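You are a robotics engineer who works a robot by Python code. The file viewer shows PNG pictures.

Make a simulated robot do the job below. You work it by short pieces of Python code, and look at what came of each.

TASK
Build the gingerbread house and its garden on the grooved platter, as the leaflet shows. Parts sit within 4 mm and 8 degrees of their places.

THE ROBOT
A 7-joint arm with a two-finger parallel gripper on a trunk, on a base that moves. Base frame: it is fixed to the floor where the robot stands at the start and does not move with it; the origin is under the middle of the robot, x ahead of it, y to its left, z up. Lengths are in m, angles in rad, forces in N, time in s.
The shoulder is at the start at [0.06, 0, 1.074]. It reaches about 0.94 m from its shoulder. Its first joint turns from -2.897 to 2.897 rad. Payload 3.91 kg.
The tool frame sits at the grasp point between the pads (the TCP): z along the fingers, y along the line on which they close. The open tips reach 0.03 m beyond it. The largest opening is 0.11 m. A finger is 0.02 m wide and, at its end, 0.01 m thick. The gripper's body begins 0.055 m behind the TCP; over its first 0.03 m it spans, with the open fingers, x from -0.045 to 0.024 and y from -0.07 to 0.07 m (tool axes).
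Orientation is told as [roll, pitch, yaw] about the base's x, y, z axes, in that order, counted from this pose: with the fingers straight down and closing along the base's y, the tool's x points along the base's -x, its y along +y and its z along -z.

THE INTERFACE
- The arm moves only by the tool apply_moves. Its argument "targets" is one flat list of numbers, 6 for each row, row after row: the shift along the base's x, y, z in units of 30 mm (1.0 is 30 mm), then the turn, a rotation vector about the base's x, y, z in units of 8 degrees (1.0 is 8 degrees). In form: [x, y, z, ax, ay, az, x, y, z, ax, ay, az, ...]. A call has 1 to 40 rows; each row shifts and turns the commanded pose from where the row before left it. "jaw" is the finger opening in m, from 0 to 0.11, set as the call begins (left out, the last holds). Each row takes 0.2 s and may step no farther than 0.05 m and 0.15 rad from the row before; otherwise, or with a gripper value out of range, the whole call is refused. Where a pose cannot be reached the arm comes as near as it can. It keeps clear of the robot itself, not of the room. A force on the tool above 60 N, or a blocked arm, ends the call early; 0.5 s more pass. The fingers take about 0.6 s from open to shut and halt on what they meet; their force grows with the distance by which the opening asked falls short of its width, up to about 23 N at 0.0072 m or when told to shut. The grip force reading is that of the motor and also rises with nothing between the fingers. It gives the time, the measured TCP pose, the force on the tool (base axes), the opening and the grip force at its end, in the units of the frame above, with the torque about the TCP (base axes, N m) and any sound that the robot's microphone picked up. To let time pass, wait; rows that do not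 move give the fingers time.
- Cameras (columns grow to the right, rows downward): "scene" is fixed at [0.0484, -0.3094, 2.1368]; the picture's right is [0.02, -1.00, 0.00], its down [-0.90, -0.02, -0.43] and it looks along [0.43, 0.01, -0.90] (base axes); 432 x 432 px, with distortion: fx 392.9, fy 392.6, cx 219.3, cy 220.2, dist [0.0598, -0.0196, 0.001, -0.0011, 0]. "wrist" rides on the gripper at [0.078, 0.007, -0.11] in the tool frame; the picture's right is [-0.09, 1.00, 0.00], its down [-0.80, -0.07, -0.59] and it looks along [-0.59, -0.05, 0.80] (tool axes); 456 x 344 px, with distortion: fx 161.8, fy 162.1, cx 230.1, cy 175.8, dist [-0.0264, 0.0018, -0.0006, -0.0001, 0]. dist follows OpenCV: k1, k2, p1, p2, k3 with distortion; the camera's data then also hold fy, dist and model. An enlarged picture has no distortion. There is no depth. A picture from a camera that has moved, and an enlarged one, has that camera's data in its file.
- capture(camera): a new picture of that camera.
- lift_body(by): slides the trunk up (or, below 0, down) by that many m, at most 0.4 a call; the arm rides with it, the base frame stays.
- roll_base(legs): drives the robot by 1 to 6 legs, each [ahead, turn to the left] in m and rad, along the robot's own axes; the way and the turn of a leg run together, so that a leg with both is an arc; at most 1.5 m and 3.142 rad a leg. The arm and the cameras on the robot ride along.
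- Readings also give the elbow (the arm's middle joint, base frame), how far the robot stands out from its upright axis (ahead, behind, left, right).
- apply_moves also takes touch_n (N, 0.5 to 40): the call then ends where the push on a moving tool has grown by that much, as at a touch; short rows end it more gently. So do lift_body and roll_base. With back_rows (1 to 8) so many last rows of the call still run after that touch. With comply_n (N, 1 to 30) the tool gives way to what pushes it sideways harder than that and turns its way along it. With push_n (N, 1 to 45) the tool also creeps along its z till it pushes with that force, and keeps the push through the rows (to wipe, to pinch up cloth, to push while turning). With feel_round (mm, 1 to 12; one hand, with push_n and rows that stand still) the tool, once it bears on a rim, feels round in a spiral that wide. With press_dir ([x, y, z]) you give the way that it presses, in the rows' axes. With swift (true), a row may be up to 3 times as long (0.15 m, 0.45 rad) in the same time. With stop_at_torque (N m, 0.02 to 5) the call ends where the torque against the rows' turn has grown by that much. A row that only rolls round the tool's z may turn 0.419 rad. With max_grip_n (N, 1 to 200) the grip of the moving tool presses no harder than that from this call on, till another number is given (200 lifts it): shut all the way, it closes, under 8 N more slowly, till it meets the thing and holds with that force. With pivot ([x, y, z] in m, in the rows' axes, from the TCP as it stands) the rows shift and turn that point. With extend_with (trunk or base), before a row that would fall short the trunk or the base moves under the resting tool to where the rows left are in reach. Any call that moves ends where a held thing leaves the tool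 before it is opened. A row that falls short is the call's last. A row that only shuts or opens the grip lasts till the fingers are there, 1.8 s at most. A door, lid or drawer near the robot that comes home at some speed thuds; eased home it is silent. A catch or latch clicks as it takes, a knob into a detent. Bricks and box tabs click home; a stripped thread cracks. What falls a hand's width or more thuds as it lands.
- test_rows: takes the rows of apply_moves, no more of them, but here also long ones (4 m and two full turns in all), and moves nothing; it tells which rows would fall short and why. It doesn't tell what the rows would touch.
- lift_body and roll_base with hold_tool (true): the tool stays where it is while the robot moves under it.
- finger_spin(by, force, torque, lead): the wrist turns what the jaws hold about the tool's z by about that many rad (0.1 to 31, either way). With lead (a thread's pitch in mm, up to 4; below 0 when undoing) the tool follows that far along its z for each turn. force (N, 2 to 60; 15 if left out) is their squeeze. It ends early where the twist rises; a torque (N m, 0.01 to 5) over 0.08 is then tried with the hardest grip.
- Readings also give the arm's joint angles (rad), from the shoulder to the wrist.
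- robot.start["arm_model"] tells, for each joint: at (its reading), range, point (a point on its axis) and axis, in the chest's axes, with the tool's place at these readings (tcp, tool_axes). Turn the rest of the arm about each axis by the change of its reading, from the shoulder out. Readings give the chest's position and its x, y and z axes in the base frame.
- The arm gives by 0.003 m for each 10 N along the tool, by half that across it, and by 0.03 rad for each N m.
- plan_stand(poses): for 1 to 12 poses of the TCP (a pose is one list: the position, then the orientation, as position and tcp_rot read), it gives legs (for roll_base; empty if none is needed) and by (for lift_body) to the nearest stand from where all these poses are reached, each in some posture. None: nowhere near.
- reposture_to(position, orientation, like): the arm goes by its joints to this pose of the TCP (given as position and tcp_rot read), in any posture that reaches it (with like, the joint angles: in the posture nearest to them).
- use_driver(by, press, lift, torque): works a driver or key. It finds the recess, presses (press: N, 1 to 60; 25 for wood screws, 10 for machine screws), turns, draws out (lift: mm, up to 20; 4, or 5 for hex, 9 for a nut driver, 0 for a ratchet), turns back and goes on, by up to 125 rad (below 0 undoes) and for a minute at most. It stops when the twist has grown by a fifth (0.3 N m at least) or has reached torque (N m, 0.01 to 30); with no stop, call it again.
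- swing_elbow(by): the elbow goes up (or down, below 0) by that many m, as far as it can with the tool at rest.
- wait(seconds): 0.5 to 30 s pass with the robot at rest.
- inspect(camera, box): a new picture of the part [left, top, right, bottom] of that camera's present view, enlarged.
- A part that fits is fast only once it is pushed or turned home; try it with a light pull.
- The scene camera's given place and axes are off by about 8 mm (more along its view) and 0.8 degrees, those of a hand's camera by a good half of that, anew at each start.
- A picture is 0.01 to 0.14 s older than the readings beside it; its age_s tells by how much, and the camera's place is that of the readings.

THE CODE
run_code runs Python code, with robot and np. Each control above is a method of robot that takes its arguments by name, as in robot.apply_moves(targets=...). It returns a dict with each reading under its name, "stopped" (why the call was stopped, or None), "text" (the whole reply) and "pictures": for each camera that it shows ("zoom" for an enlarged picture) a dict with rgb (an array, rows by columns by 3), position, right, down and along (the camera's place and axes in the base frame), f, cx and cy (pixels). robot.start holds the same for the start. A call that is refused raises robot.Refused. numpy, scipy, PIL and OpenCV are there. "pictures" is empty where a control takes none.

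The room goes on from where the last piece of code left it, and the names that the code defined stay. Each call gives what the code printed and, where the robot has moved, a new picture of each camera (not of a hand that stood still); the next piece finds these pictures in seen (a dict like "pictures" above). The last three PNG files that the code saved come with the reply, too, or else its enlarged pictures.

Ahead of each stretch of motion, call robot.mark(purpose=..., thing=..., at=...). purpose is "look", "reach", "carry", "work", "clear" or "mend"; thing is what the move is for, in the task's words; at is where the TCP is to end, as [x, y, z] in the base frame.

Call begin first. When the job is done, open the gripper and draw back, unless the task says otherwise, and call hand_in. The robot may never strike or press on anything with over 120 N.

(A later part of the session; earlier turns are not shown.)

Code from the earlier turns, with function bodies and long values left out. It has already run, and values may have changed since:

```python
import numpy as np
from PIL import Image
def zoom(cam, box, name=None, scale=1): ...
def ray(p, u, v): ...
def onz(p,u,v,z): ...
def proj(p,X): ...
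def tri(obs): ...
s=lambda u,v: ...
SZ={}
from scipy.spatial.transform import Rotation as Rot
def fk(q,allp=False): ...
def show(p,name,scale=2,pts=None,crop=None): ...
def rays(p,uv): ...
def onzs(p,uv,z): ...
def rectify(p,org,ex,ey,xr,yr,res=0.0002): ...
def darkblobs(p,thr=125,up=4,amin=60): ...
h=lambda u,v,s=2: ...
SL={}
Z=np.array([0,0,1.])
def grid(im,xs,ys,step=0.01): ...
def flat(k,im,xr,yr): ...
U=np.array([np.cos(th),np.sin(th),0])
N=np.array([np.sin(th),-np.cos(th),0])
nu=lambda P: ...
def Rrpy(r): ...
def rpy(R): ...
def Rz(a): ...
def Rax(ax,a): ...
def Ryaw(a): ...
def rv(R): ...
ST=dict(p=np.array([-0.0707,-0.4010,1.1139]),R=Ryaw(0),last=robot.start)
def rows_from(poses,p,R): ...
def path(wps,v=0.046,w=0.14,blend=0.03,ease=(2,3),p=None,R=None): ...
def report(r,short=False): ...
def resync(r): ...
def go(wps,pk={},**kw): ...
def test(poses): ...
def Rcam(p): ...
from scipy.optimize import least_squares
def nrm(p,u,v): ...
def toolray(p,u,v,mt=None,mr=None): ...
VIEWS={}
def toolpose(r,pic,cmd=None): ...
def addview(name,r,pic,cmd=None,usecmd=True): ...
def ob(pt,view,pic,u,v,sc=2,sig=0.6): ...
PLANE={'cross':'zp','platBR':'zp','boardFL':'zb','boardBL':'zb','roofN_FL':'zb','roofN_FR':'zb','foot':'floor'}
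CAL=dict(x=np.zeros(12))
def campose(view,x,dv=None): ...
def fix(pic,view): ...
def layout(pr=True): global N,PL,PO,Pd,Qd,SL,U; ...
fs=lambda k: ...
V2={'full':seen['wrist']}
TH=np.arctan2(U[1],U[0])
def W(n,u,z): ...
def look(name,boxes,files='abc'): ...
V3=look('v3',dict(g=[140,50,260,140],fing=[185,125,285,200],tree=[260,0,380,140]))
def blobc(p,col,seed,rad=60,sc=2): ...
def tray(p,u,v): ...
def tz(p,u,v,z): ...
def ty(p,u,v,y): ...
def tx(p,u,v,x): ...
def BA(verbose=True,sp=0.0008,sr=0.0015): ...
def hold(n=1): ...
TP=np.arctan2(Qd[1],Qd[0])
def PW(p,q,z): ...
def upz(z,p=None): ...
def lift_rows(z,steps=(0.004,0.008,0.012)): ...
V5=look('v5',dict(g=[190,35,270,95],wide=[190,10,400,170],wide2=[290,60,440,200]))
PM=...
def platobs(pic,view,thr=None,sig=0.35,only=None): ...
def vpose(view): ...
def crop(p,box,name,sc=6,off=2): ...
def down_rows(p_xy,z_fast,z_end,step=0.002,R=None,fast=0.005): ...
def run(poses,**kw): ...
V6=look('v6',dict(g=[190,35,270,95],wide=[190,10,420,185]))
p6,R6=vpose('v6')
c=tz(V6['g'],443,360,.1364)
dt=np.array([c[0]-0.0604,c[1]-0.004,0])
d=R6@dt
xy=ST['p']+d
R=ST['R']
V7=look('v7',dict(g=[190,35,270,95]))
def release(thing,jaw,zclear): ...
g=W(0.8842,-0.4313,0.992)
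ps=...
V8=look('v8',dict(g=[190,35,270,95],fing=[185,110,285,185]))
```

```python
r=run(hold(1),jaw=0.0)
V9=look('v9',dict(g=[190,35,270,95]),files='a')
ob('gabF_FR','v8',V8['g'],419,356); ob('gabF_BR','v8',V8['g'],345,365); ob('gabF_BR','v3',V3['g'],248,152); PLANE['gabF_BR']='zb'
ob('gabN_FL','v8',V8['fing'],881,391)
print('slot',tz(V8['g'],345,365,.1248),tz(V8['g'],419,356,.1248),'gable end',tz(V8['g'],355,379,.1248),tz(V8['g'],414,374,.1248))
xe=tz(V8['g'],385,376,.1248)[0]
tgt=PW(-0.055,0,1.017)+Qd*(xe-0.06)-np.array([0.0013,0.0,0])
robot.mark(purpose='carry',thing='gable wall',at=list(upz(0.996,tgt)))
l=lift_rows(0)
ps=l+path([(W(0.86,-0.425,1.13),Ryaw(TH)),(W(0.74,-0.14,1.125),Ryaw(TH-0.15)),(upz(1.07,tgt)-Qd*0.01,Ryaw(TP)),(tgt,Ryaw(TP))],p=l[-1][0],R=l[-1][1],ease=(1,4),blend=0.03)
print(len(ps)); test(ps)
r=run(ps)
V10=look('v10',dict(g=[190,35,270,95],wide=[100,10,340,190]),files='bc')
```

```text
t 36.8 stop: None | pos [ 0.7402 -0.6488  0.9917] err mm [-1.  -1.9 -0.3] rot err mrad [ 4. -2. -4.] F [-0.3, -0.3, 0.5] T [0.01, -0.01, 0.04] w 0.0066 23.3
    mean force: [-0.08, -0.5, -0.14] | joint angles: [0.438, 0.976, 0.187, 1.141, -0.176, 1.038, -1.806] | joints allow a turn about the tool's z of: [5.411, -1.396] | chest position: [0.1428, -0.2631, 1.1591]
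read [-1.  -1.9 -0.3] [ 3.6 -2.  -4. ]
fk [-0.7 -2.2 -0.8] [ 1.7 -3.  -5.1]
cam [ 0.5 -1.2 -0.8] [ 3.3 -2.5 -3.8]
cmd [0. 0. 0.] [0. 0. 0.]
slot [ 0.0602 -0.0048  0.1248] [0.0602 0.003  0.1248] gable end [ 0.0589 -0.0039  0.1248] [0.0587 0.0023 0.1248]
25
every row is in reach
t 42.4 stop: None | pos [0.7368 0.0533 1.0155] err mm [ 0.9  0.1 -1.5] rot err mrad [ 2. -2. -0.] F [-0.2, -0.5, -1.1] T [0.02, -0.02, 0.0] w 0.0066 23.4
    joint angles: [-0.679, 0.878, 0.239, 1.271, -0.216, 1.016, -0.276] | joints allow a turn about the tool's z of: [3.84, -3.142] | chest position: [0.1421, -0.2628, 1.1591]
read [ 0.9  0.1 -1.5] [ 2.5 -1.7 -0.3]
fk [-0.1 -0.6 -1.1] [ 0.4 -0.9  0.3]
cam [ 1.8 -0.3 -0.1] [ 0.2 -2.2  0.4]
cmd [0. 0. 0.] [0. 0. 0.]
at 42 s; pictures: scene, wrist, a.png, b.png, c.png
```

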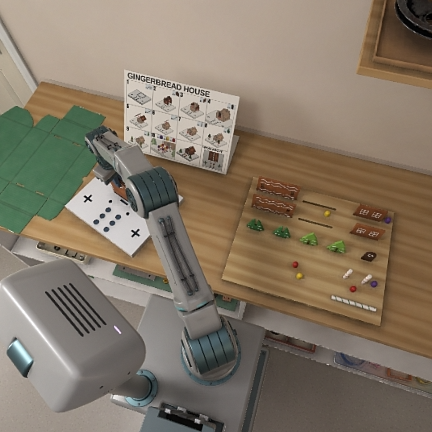

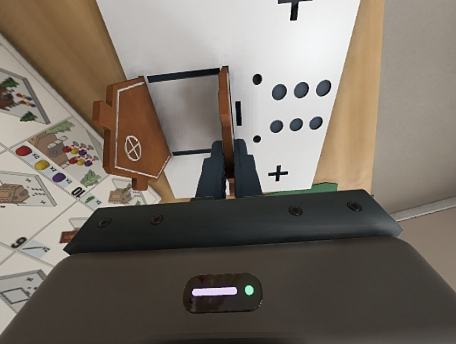

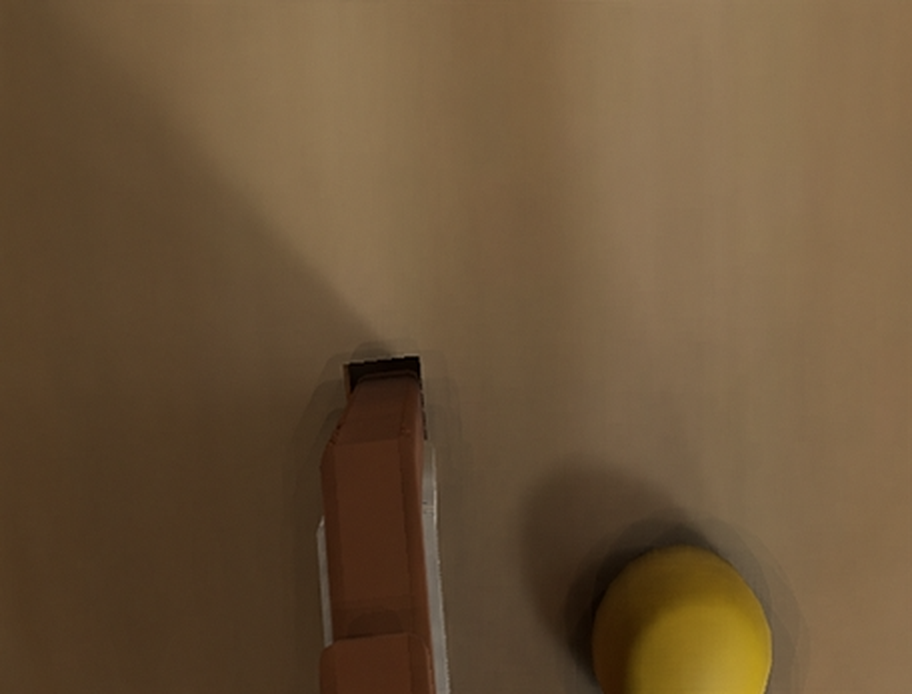

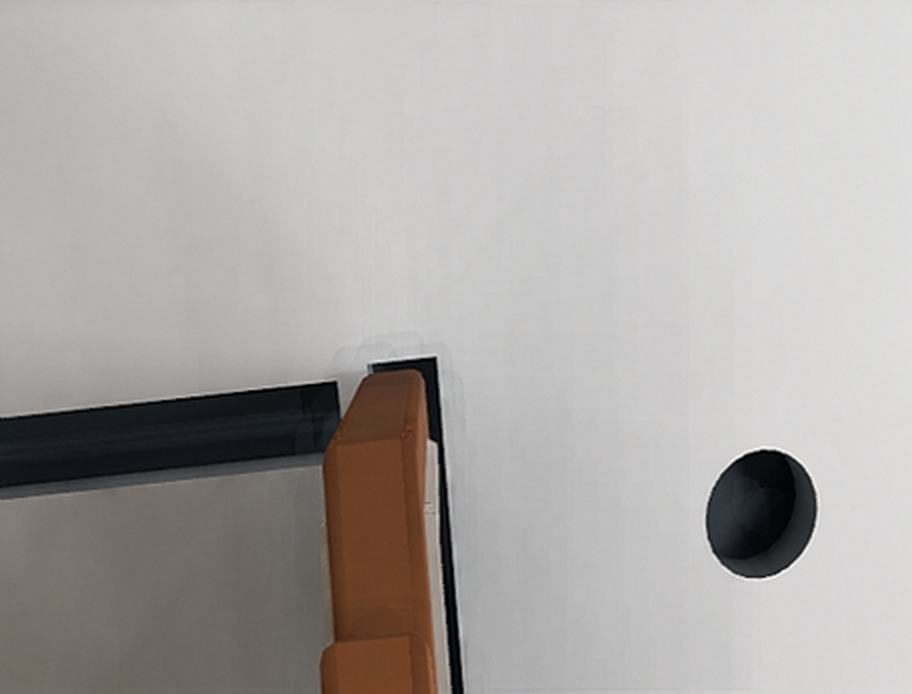

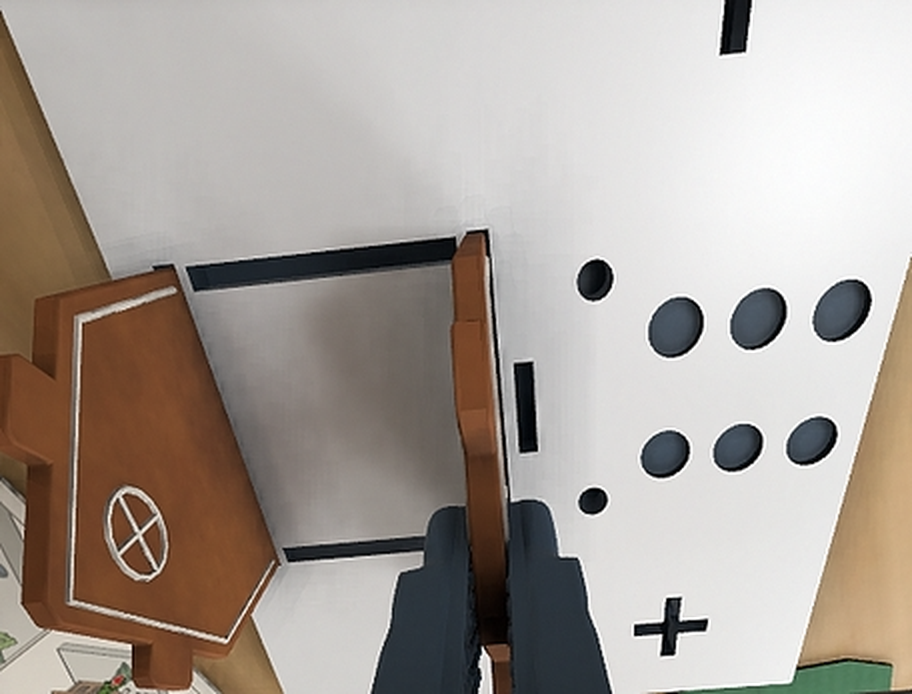

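```python
platobs(V10['wide'],'v10',120); BA(False); layout(False)
X=CAL['X']; ks=[k for k in PM if 'P'+k in X]
A=np.array([PM[k] for k in ks])/1000; B=np.array([X['P'+k][:2] for k in ks])
def fitsim(x): 
    c,s_=np.cos(x[2]),np.sin(x[2]); return (x[:2]+x[3]*np.stack([A[:,0]*c-A[:,1]*s_,A[:,0]*s_+A[:,1]*c],1)-B).ravel()
so=least_squares(fitsim,[PO[0],PO[1],-0.6,1]); print(so.x,np.abs(so.fun).max())
PO=np.r_[so.x[:2],CAL['zp']]; Pd=np.array([np.cos(so.x[2]),np.sin(so.x[2]),0]); Qd=np.cross(Z,Pd); TP=np.arctan2(Qd[1],Qd[0]); PS=so.x[3]
for k in ks: print(k,np.round(np.array([(X['P'+k]-PO)@Pd,(X['P'+k]-PO)@Qd])*1000,2),end='; ')
print()
from scipy.ndimage import map_coordinates
def rect_edges(c,a,b,st=1.5,mg=1.0):
    E=[]
    for sg in (1,-1):
        for t in np.linspace(-a+mg,a-mg,max(3,int(2*a/st))): E.append((c[0]+t,c[1]+sg*b,0,sg))
        for t in np.linspace(-b+mg,b-mg,max(3,int(2*b/st))): E.append((c[0]+sg*a,c[1]+t,sg,0))
    return E
GW=4.0
EDG={'gR':rect_edges(PM['gR'],GW,60.7),'gF':rect_edges(PM['gF'],GW,60.7),'wL':rect_edges(PM['wL'],47.7,GW),'wR':rect_edges(PM['wR'],47.7,GW),'door':rect_edges(PM['door'],GW,17.7)}
for k in PM:
    if k[0] in 'pd' and k!='door':
        rr=6.45 if k[0]=='p' else 10.15; EDG[k]=[(PM[k][0]+rr*np.cos(a),PM[k][1]+rr*np.sin(a),np.cos(a),np.sin(a)) for a in np.linspace(0,2*np.pi,28,endpoint=False)]
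    if k[0]=='t':
        EDG[k]=[e for e in rect_edges(PM[k],18.7,GW)+rect_edges(PM[k],GW,18.7) if max(abs(e[0]-PM[k][0]),abs(e[1]-PM[k][1]))>5]
def withpose(pic,p,R):
    mt,mr=campose('tool',CAL['x']); q=dict(pic); C=R@mr; q.update(position=p+R@mt,right=C[:,0],down=C[:,1],along=C[:,2]); return q
def register(pics,view,skip=(),draw=None):
    V=VIEWS[view]; E=np.array([e for k in EDG if k not in skip for e in EDG[k]])
    Xe=PO+PS*(E[:,:1]*Pd+E[:,1:2]*Qd)/1000; Ne=E[:,2:3]*Pd+E[:,3:4]*Qd
    x=np.zeros(7); pose=lambda x:(V['p']+x[:3],Rot.from_rotvec(x[3:6]).as_matrix()@V['R'])
    for it,rng in enumerate([2.6,1.3,0.9]):
        M=[]
        for j,pic in enumerate(pics):
            q=withpose(pic,*pose(x)); ts=np.arange(-rng-1.0,rng+1.001,0.05)/1000
            S=Xe[:,None,:]+ts[None,:,None]*Ne[:,None,:]; ok=((Xe-q['position'])@q['along'])>0.03
            uv=proj(q,S.reshape(-1,3)).reshape(len(Xe),-1,2); H,W_=pic['rgb'].shape[:2]
            ok&=(uv[...,0].min(1)>1)&(uv[...,0].max(1)<W_-2)&(uv[...,1].min(1)>1)&(uv[...,1].max(1)<H-2)
            im=pic['rgb'].astype(float); Rr=map_coordinates(im[...,0],[uv[...,1],uv[...,0]],order=1); Bb=map_coordinates(im[...,2],[uv[...,1],uv[...,0]],order=1)
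            for i in np.where(ok)[0]:
                g=Rr[i]; k=16; dd=g[2*k:]-g[:-2*k]; m=np.argmax(dd)+k
                lo,hi=g[m-k],g[m+k]
                if hi-lo<55 or lo>100 or Bb[i,m+k]<0.8*hi or Bb[i,m-k]<lo*0.95-2: continue
                mid=(lo+hi)/2; seg=g[m-k:m+k+1]; c=np.where((seg[:-1]<mid)&(seg[1:]>=mid))[0]
                if len(c)!=1: continue
                c=c[0]; f_=m-k+c+(mid-seg[c])/(seg[c+1]-seg[c]); u=np.array([np.interp(f_,np.arange(len(ts)),uv[i,:,a]) for a in (0,1)])
                pxmm=np.linalg.norm(uv[i,-1]-uv[i,0])/((ts[-1]-ts[0])*1000)
                M.append((j,i,u[0],u[1],pxmm))
        M=np.array(M); ii=M[:,1].astype(int); xy=np.zeros((len(M),2))
        for j,pic in enumerate(pics):
            m=M[:,0]==j; xy[m]=(M[m,2:4]-[pic['cx'],pic['cy']])/pic['f']
        mt,mr=campose('tool',CAL['x']); sg=np.sqrt((0.35/M[:,4])**2+0.08**2)
        def f(x):
            p,R=pose(x); o=p+R@mt; d=np.c_[xy,np.ones(len(xy))]@(R@mr).T; P=o+d*((PO[2]-o[2])/d[:,2])[:,None]
            return np.r_[((((P-Xe[ii])*Ne[ii]).sum(1))*1000-x[6]*1000/M[:,4])/sg/2,x[:3]/0.001,x[3:6]/0.0015,x[6]/0.0005]
        so=least_squares(f,x,x_scale=0.001,loss='cauchy',f_scale=1.0); x=so.x
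    res=f(x)[:-7]*sg*2
    p,R=pose(x); print('reg n',len(M),'med res mm',round(np.median(np.abs(res)),3),'dx',np.round(x*1000,2),'| actual-cmd',np.round((p-V['all']['cmd'][0])*1000,2),np.round(rv(R@V['all']['cmd'][1].T)*1000,1))
    if draw: show(pics[0],draw,2,M[M[:,0]==0][:,2:4])
    V['reg']=(p,R); return p,R
for v,D in [('v5',V5),('v6',V6),('v10',V10)]:
    p,R=register([D['wide'],D['g']],v,draw='a.png')
    P0=0.055 if v!='v10' else -0.055
    print([R.T@(PW(P0,q,PO[2])-p) for q in [-.0607,.0607]])
zt=p[2]-PO[2]
print('groove end',tz(V10['g'],368,365,zt),tz(V10['g'],437,357,zt))
print('gable bottom',tz(V10['g'],370,375,.136),tz(V10['g'],421,370,.136), 'first one',tz(V5['g'],372,361,.136),tz(V5['g'],421,356,.136))
print('inserted first one: groove',tz(V7['g'],354,355,.1204),tz(V7['g'],429,350,.1204))
```

```text
v10 tL [-135.4  114.6] 468; v10 pL [-95.5  41.5] 120; v10 dL0 [-125.5   23.6] 311; v10 dL1 [-155.5   23.6] 307; v10 dL2 [-185.5   23.6] 307; v10 door [-68.6  -0.3] 264; v10 dR0 [-125.6  -24.3] 310; v10 dR1 [-155.5  -24.3] 309; v10 dR2 [-185.5  -24.3] 309; v10 pR [-95.7 -42.3] 123; 
cost 21.0 n 128 scene [-0.4 -2.7  5.6 11.6 -5.8 -7.2] wrist [-0.8  1.8 11.  -8.9  4.6  7.4] sd [0.2 0.9 1.3 1.6 1.3 1.1] zp zb [0.8757 0.8666] [0.0017 0.0017] fing [-0.34 -0.12  0.92]
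finger res [-0.5  0.5  0.3 -0.7 -0.2 -0.   0.1  0.6  0.1 -0.6  0.1  0.1]
v0 [-0.1  0.1  0.   0.4  0.2  0.2]
v1 [-0.1 -0.2 -0.3  0.1  0.2 -0.4]
v10 [ 0.4 -0.1  0.2  0.2 -0.2  0.1]
v2 [ 0.4  0.3  0.6  0.1 -0.5  1.1]
v3 [ 0.1 -0.2 -0.3 -0.1 -0.4 -0. ]
v4 [-0.2 -0.  -0.  -0.   0.1 -0. ]
v5 [-0.3  0.   0.2  0.1  0.3  0.2]
v6 [-0.   0.1 -0.4 -0.  -0.3 -0.7]
v8 [-0.3 -0.  -0.  -0.   0.1  0. ]
[ 0.7828  0.0227 -0.6089  1.0007] 9.502156713658838e-05
gR [54.94 -0.03]; gF [-55.08  -0.  ]; wL [ 0.11 55.52]; wR [  0.08 -55.53]; door [-68.09  -0.01]; pL [-95.1   41.99]; pR [-95.1  -42.02]; tL [-135.13  115.14]; tR [-135.03 -115.08]; dL0 [-125.11   24.  ]; dR0 [-125.1   -24.02]; dL1 [-155.12   24.02]; dR1 [-155.1   -24.01]; dL2 [-185.12   24.02]; dR2 [-185.1   -23.99]; 
reg n 909 med res mm 0.08 dx [-0.21 -0.08  0.57 -0.66  0.26 -0.07 -0.24] | actual-cmd [1.1  0.04 1.48] [4.5 3.6 2.1]
[array([ 0.0614, -0.    ,  0.1657]), array([-0.06  , -0.0003,  0.1659])]
reg n 940 med res mm 0.083 dx [ 0.1   0.02 -0.02 -0.65 -0.52 -0.68 -0.21] | actual-cmd [ 1.64 -1.43  0.45] [4.7 3.8 2. ]
[array([0.0594, 0.0015, 0.1369]), array([-0.062 ,  0.0012,  0.1371])]
reg n 749 med res mm 0.1 dx [ 0.49 -0.23  0.5  -0.18  0.19  0.46 -0.21] | actual-cmd [ 1.39 -0.52 -0.4 ] [ 0.8 -1.4  0.6]
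[array([0.0595, 0.0006, 0.1408]), array([-0.0619,  0.0005,  0.141 ])]
groove end [ 0.0592 -0.003   0.1409] [0.0593 0.0047 0.1409]
gable bottom [ 0.0585 -0.0027  0.136 ] [0.0585 0.0029 0.136 ] first one [ 0.0597 -0.0023  0.136 ] [0.0597 0.003  0.136 ]
inserted first one: groove [ 0.061  -0.0035  0.1204] [0.0608 0.0041 0.1204]
at 42 s; pictures: a.png
```

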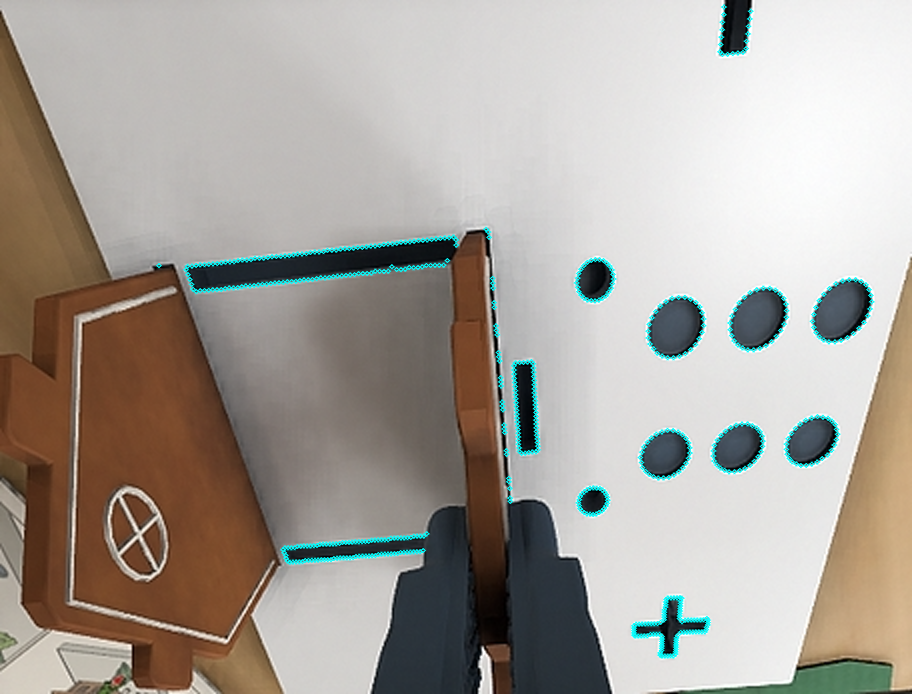

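```python
def insert(d,depth_to_rim,depth,extra=0.001,touch=4,R=None):
    R=ST['R'] if R is None else R; xy=ST['p']+np.array([d[0],d[1],0]); z0=ST['p'][2]
    zs=[z0-0.001]; zr=z0-depth_to_rim; ze=zr-depth-extra
    while zs[-1]>ze+1e-5:
        z=zs[-1]; st=0.004 if (z>zr+0.006 or (z<zr-0.003 and z>ze+0.007)) else 0.002
        zs.append(max(ze,z-st))
    return run([(upz(z,xy),R) for z in zs],touch_n=touch)
r=insert(R@np.array([0.0002,0.0005,0]),0.0049,0.016)
V11=look('v11',dict(g=[190,35,270,95]),files='a')
```

```text
t 44.7 stop: None | pos [0.7345 0.0533 0.995 ] err mm [-0.8 -0.1 -0.1] rot err mrad [ 4. -0. -0.] F [-0.2, 0.8, 0.7] T [0.04, 0.0, -0.04] w 0.0066 22.6
    joint angles: [-0.679, 0.906, 0.236, 1.285, -0.222, 0.976, -0.272] | joints allow a turn about the tool's z of: [3.84, -3.142] | chest position: [0.142, -0.2629, 1.1591]
read [-0.8 -0.1 -0.1] [ 3.6 -0.1 -0.3]
fk [-0.6 -1.4 -1.1] [1.  1.2 0.4]
cam [ 1.5 -2.5  1. ] [ 2.9 -1.3 -0.5]
cmd [0. 0. 0.] [0. 0. 0.]
at 45 s; pictures: scene, wrist, a.png
```

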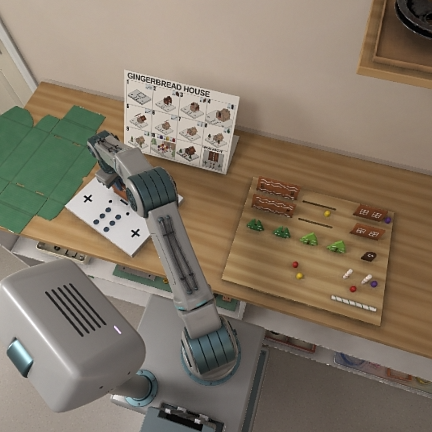

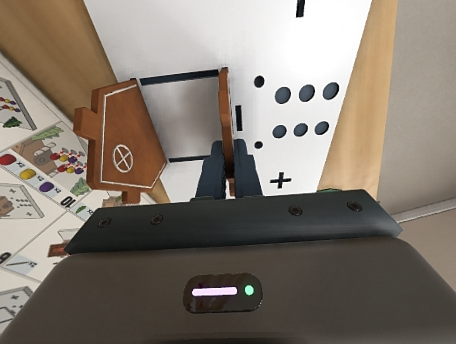

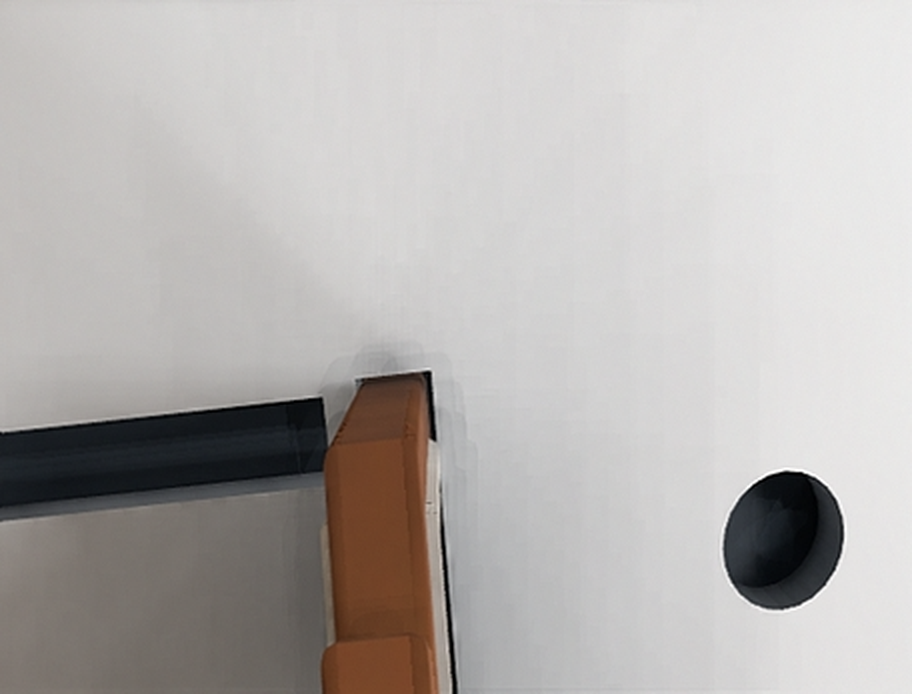

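```python
def flat2(pic,org,ex,xr,yr,res=0.0002): return grid(*rectify(pic,org,ex,Z,xr,yr,res))
cN=(SL['wallN'][0]+SL['wallN'][1])/2+N*0.0006
a=flat2(fs('wall'),cN,-U,(-.06,.06),(-.005,.095)); b=flat2(fix(V2['wall'],'v2'),cN,-U,(-.06,.06),(-.005,.095))
Image.fromarray(np.hstack([a,b])).save('a.png')
SZ['g2']=zoom('scene',[118,148,178,208])
V11['rear']=zoom('wrist',[60,70,200,205])
addview('v11',ST['last'],V11['full'],(ST['p'].copy(),ST['R'].copy()),False)
V11['wide']=zoom('wrist',[130,0,360,190])
p,R=register([V11['wide'],V11['g']],'v11')
Image.fromarray(flat2(withpose(V11['rear'],p,R),PW(0.055-0.0034,0,PO[2]),-Qd,(-.07,.07),(-.005,.135),0.00015)).save('b.png')
```

```text
reg n 703 med res mm 0.103 dx [ 1.49  0.54  0.91  0.19  0.37  0.3  -0.18] | actual-cmd [ 1.51 -0.79  0.85] [2.7 0.3 0.2]
at 45 s; pictures: a.png, b.png
```

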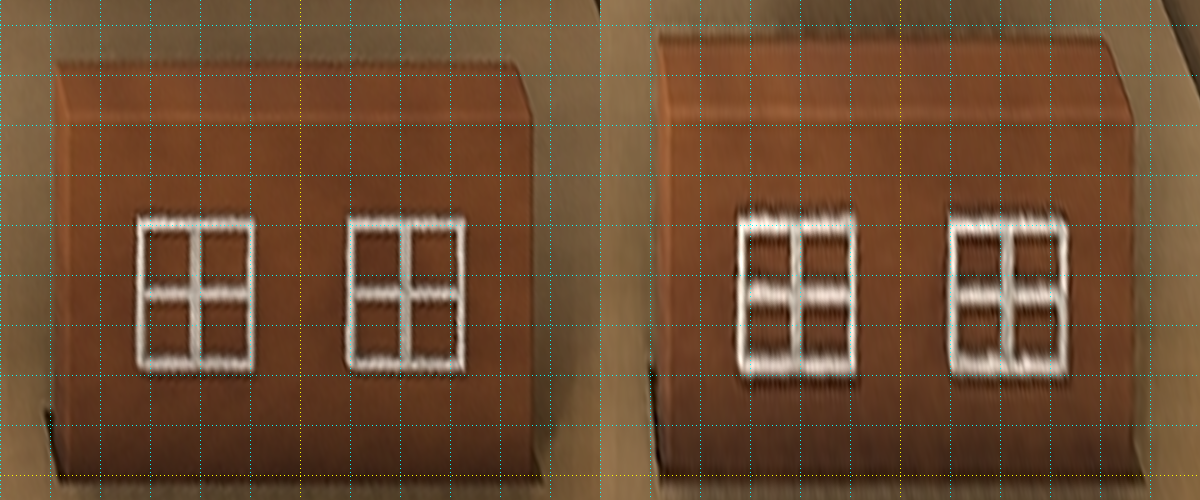

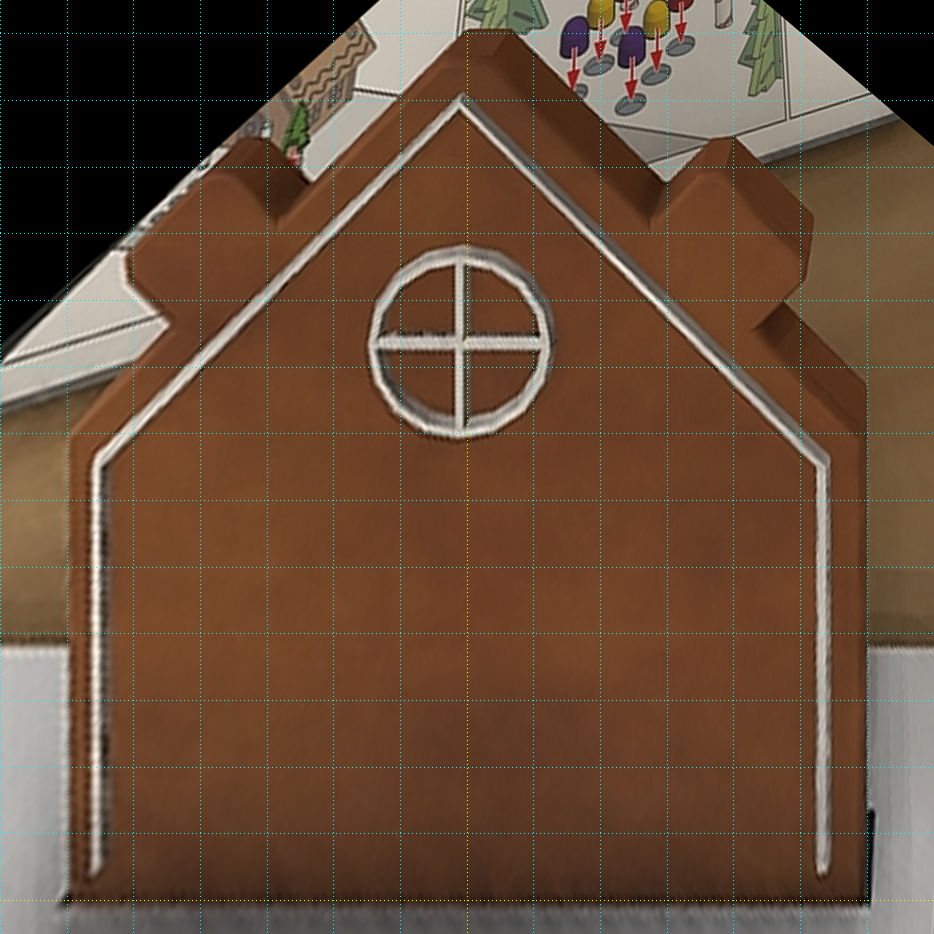

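```python
release('gable wall',0.032,1.06)
TH=np.arctan2(U[1],U[0])
g=W(0.8097,-0.5807,0.9506)
robot.mark(purpose='reach',thing='side wall',at=list(g))
ps=path([(upz(1.07),Ryaw(TP)),(W(0.76,-0.15,1.07),Ryaw(TH-0.15)),(upz(1.025,g),Ryaw(TH)),(g,Ryaw(TH))],ease=(2,4),blend=0.025)
print(len(ps)); test(ps)
r=run(ps)
V12=look('v12',dict(g=[190,35,270,95],fing=[185,100,285,175]))
```

```text
t 45.2 stop: None | pos [0.7346 0.0533 0.9948] err mm [-0.7 -0.1 -0.3] rot err mrad [ 4. -0.  1.] F [0.3, 0.1, 0.3] T [0.02, -0.03, 0.01] w 0.0325 0.1
    mean force: [-0.18, 0.09, 0.52] | joint angles: [-0.679, 0.906, 0.236, 1.283, -0.222, 0.976, -0.272] | joints allow a turn about the tool's z of: [3.84, -3.142] | chest position: [0.142, -0.2628, 1.1591]
25
every row is in reach
t 50.7 stop: None | pos [ 0.6318 -0.7705  0.949 ] err mm [ 1.2  1.  -1.6] rot err mrad [ 2.  4. -3.] F [0.3, 0.0, 0.9] T [0.0, 0.02, 0.01] w 0.0325 0.0
    joint angles: [0.702, 1.042, 0.211, 1.145, -0.22, 0.977, -2.037] | joints allow a turn about the tool's z of: [5.585, -1.222] | chest position: [0.1421, -0.2633, 1.1589]
read [ 1.2  1.  -1.6] [ 2.   3.6 -3.4]
fk [-0.7 -0.7 -2.5] [ 1.   1.  -1.6]
cam [ 1.1  0.2 -1.2] [1.3 1.5 1. ]
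cmd [0. 0. 0.] [0. 0. 0.]
at 51 s; pictures: scene, wrist, a.png, b.png
```

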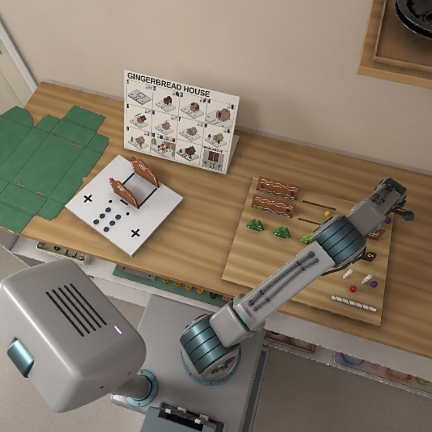

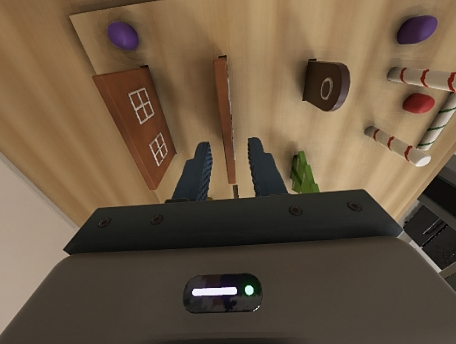

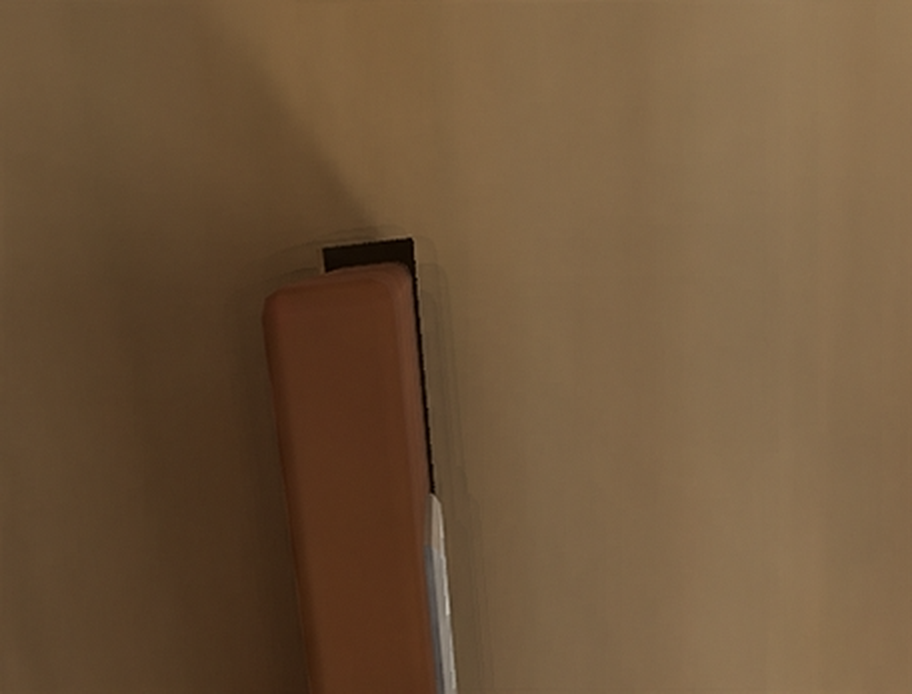

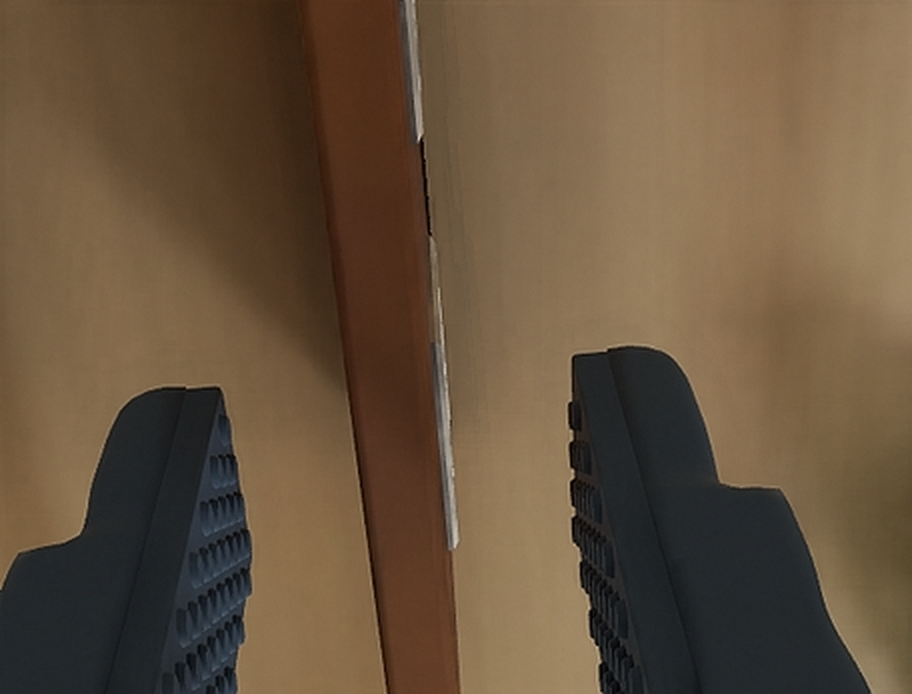

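```python
V12['right']=zoom('wrist',[350,0,456,180]); V12['left']=zoom('wrist',[60,0,190,100]); V12['door']=zoom('wrist',[290,45,370,125])
ob('wallN_FR','v12',V12['g'],413,237)
r=run(hold(1),jaw=0.0)
V13=look('v13',dict(g=[190,35,270,95]),files='a')
zt=0.949-CAL['zb']
print('slot',tz(V12['g'],323,247,zt),tz(V12['g'],413,237,zt),'wall end',tz(V12['g'],332,272,zt),tz(V12['g'],405,263,zt),'top',tz(V12['g'],275,290,.0095),tz(V12['g'],385,277,.0095))
show(V12['right'],'b.png'); show(V12['left'],'c.png')
```

```text
t 51.5 stop: None | pos [ 0.6318 -0.7706  0.9491] err mm [ 1.2  0.9 -1.5] rot err mrad [ 1.  2. -3.] F [-0.3, 0.6, 0.2] T [0.0, -0.01, -0.02] w 0.0062 23.1
    mean force: [0.45, -0.36, 0.12] | joint angles: [0.702, 1.042, 0.211, 1.145, -0.22, 0.977, -2.037] | joints allow a turn about the tool's z of: [5.585, -1.222] | chest position: [0.142, -0.2632, 1.1589]
read [ 1.2  0.9 -1.5] [ 1.5  1.7 -3.4]
fk [-0.8 -0.7 -2.5] [ 0.9  0.9 -1.7]
cam [ 1.1  0.  -1.2] [0.9 1.1 1.1]
cmd [0. 0. 0.] [0. 0. 0.]
slot [ 0.0699 -0.0035  0.0824] [0.0699 0.0039 0.0824] wall end [ 0.0682 -0.003   0.0824] [0.0683 0.003  0.0824] top [ 0.0682 -0.0024  0.0095] [0.0682 0.0031 0.0095]
at 52 s; pictures: scene, wrist, a.png, b.png, c.png
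```

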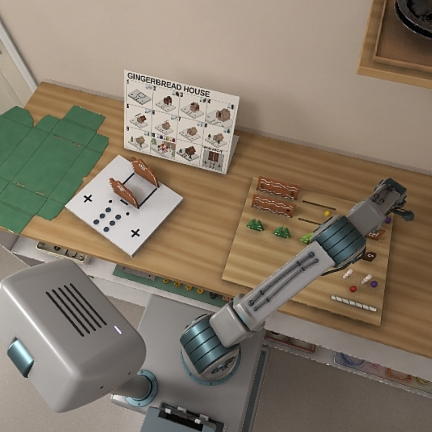

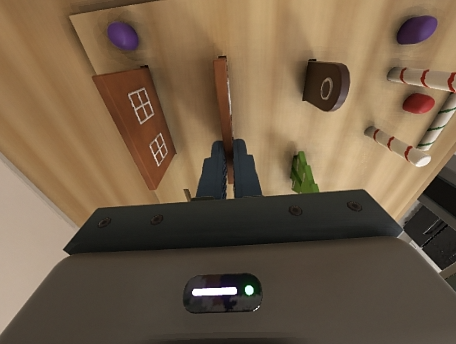

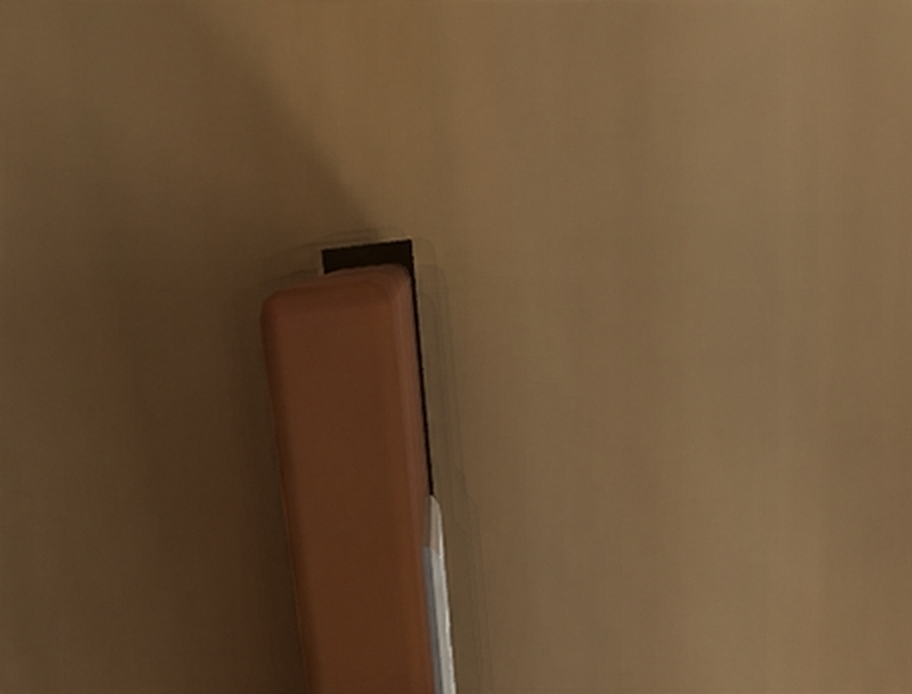

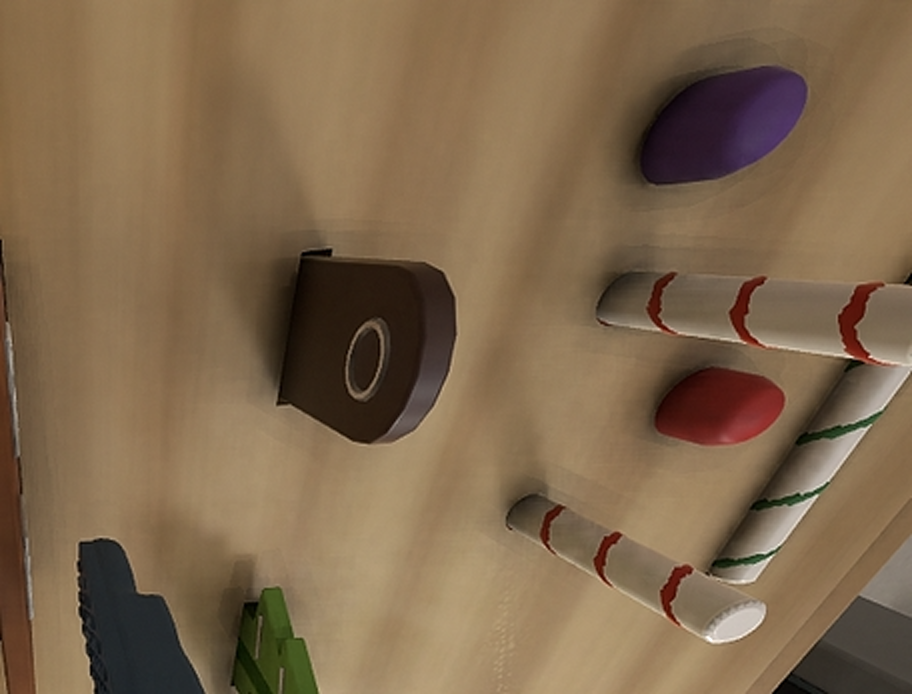

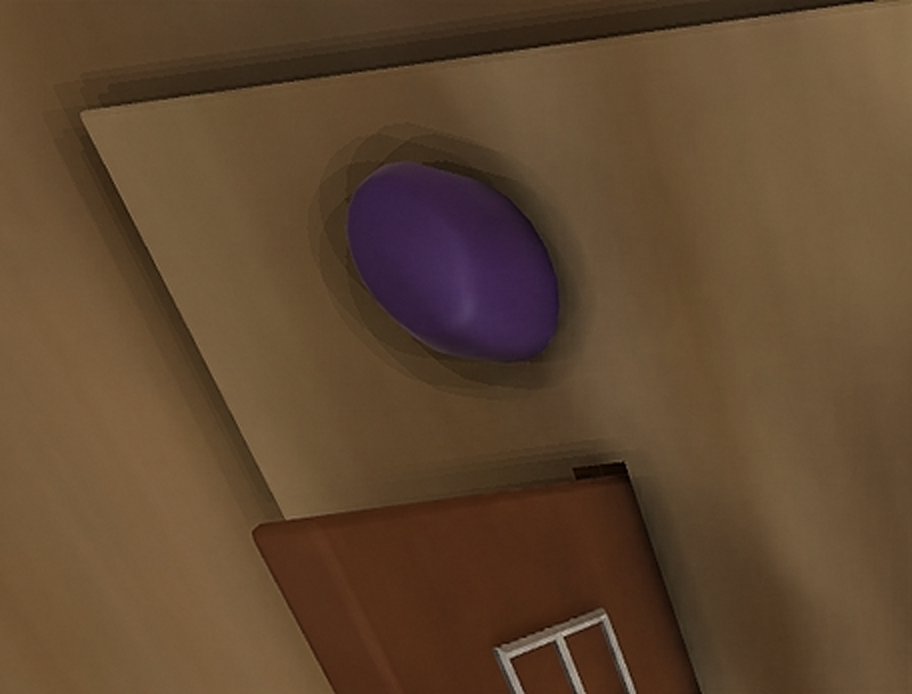

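```python
ob('wallF_FR','v12',V12['left'],625,461); ob('boardBR','v12',V12['left'],80,113)
RW=Ryaw(TP+np.pi/2); BI=np.array([0.0012,-0.0006,0])
tgt=PW(-0.0214,-0.0555,0.974)-BI
robot.mark(purpose='carry',thing='side wall',at=list(upz(0.953,tgt)))
l=lift_rows(0)
ps=l+path([(W(0.80,-0.54,1.085),Ryaw(TH)),(W(0.74,-0.15,1.095),Ryaw(TH+0.7)),(upz(1.085,tgt)-Qd*0.01,RW),(upz(1.03,tgt),RW),(tgt,RW)],p=l[-1][0],R=l[-1][1],ease=(1,5),blend=0.025)
print(len(ps)); test(ps)
r=run(ps)
V14=look('v14',dict(g=[190,25,270,85],wide=[60,0,400,200]),files='ab')
p,R=register([V14['wide'],V14['g']],'v14',draw='c.png',skip=('gR','gF'))
print([R.T@(PW(q,-0.0555,PO[2])-p) for q in [.0477,-.0477]])
```

```text
27
every row is in reach
t 57.3 stop: None | pos [ 0.733  -0.0105  0.9733] err mm [ 0.7 -0.5 -0.7] rot err mrad [-3. -0. -3.] F [-0.1, 0.4, -0.6] T [-0.01, 0.0, -0.01] w 0.0062 22.9
    joint angles: [-0.387, 0.916, 0.545, 1.461, -0.548, 0.918, -1.696] | joints allow a turn about the tool's z of: [5.76, -1.571] | chest position: [0.1421, -0.2628, 1.1589]
read [ 0.7 -0.5 -0.7] [-2.8 -0.5 -2.7]
fk [-0.7 -2.5 -1.4] [-2.5 -2.  -3.1]
cam [ 1.3 -0.  -0.2] [-0.8  1.  -1.2]
cmd [0. 0. 0.] [0. 0. 0.]
reg n 204 med res mm 0.136 dx [ 0.03 -1.16  0.23 -0.51  0.51  0.48 -0.22] | actual-cmd [ 0.48 -2.17 -0.51] [-2.6  0.  -1.9]
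[array([ 0.0686, -0.002 ,  0.0979]), array([-0.0268, -0.0019,  0.0978])]
at 57 s; pictures: scene, wrist, a.png, b.png, c.png
```

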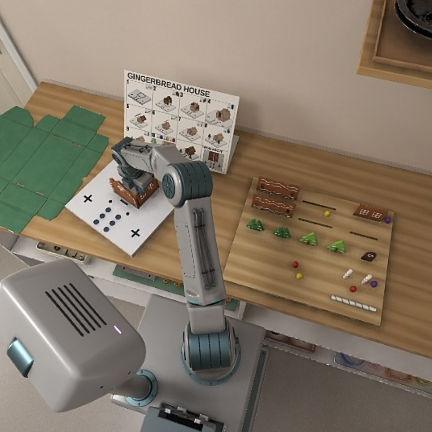

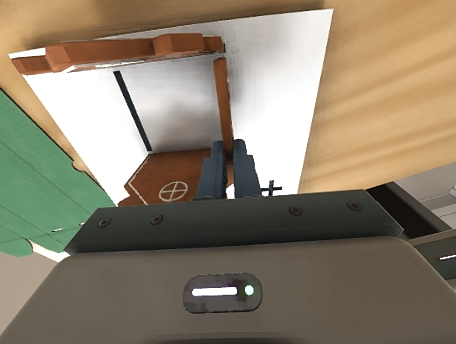

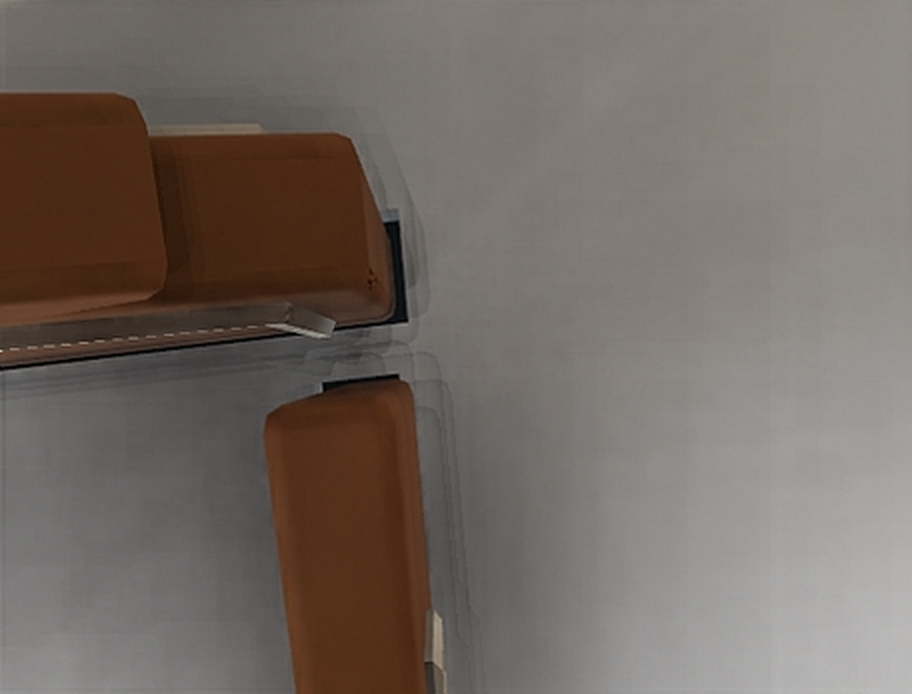

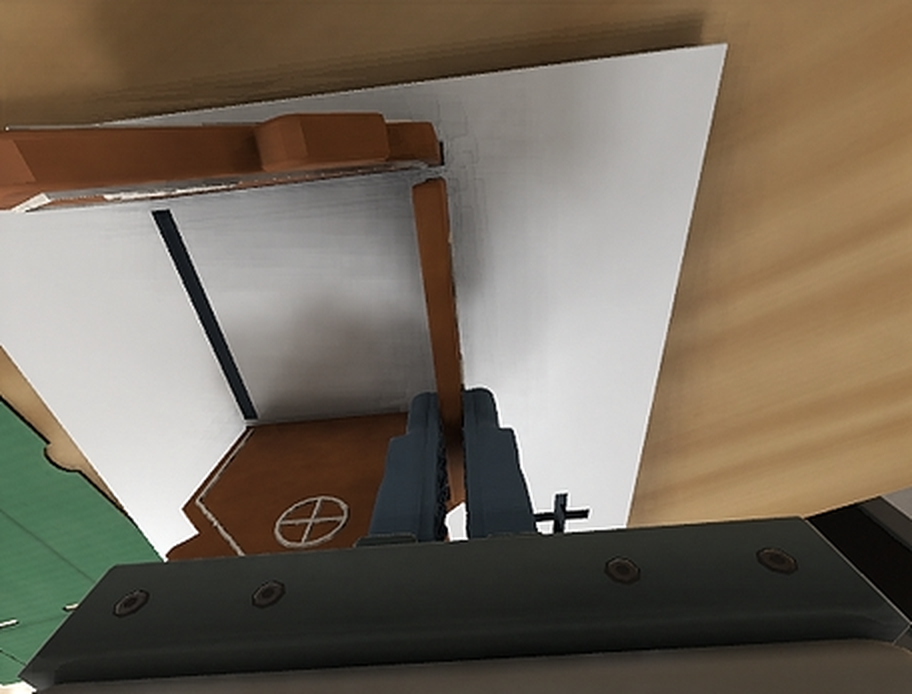

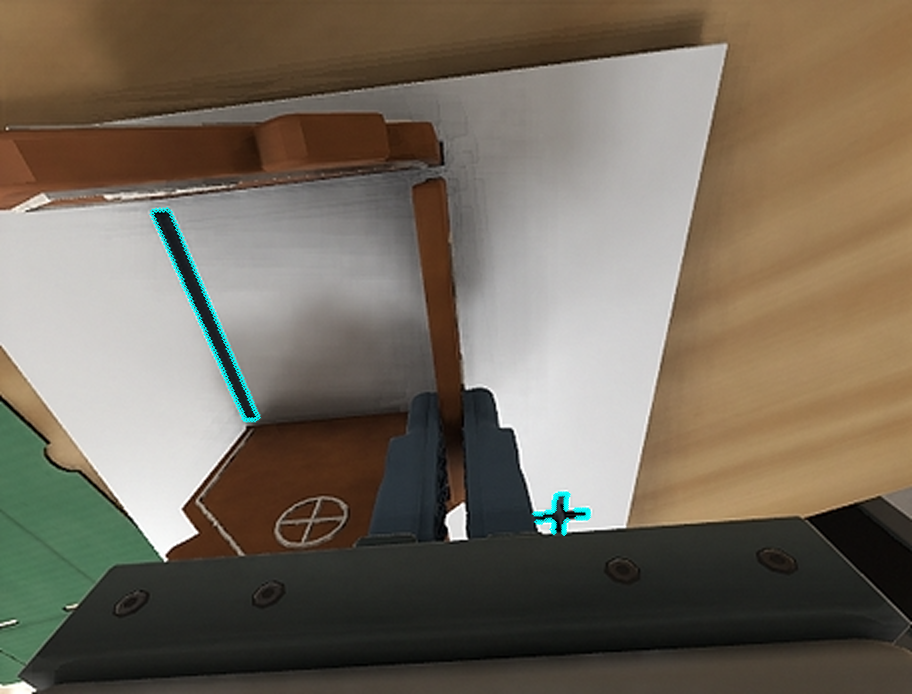

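```python
print(tz(V14['g'],322,382,.0979),tz(V14['g'],399,374,.0979),'wall',tz(V14['g'],332,388,.0934),tz(V14['g'],405,379,.0934))
def nudge(dtool,dz,R_=None):
    d=(ST['R'] if R_ is None else R_)@np.array([dtool[0],dtool[1],0]); d[2]=0
    return run([(ST['p']+d*0.7-Z*dz*0.5,ST['R']),(ST['p']+d-Z*dz,ST['R'])])
r=nudge([-0.0005,-0.0019],0.0025)
V15=look('v15',dict(g=[190,25,270,85],wide=[60,0,400,200]),files='a')
p,R=register([V15['wide'],V15['g']],'v15',skip=('gR','gF'))
print([R.T@(PW(q,-0.0555,PO[2])-p) for q in [.0477,-.0477]])
```

```text
[ 0.0686 -0.0046  0.0979] [0.0686 0.0023 0.0979] wall [ 0.0681 -0.0036  0.0934] [0.0682 0.0029 0.0934]
t 58.1 stop: None | pos [ 0.7328 -0.0074  0.9722] err mm [-0.2  0.7  0.7] rot err mrad [-1. -2. -3.] F [-0.7, 0.6, 0.3] T [0.02, 0.04, 0.0] w 0.0062 22.6
    joint angles: [-0.394, 0.922, 0.545, 1.454, -0.548, 0.918, -1.693] | joints allow a turn about the tool's z of: [5.76, -1.571] | chest position: [0.1421, -0.2629, 1.1589]
read [-0.2  0.7  0.7] [-1.1 -1.6 -2.7]
fk [-1.5 -0.3 -0.3] [-0.2 -1.8 -1.9]
cam [-0.   1.   0.1] [-1.1 -0.5 -2.2]
cmd [0. 0. 0.] [0. 0. 0.]
reg n 247 med res mm 0.115 dx [ 1.15 -1.42 -0.1  -0.54  2.65  1.31 -0.22] | actual-cmd [ 0.57 -0.94  0.06] [-1.4  1.3 -1. ]
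[array([0.07  , 0.001 , 0.0959]), array([-0.0254,  0.0011,  0.0959])]
at 58 s; pictures: scene, wrist, a.png
```

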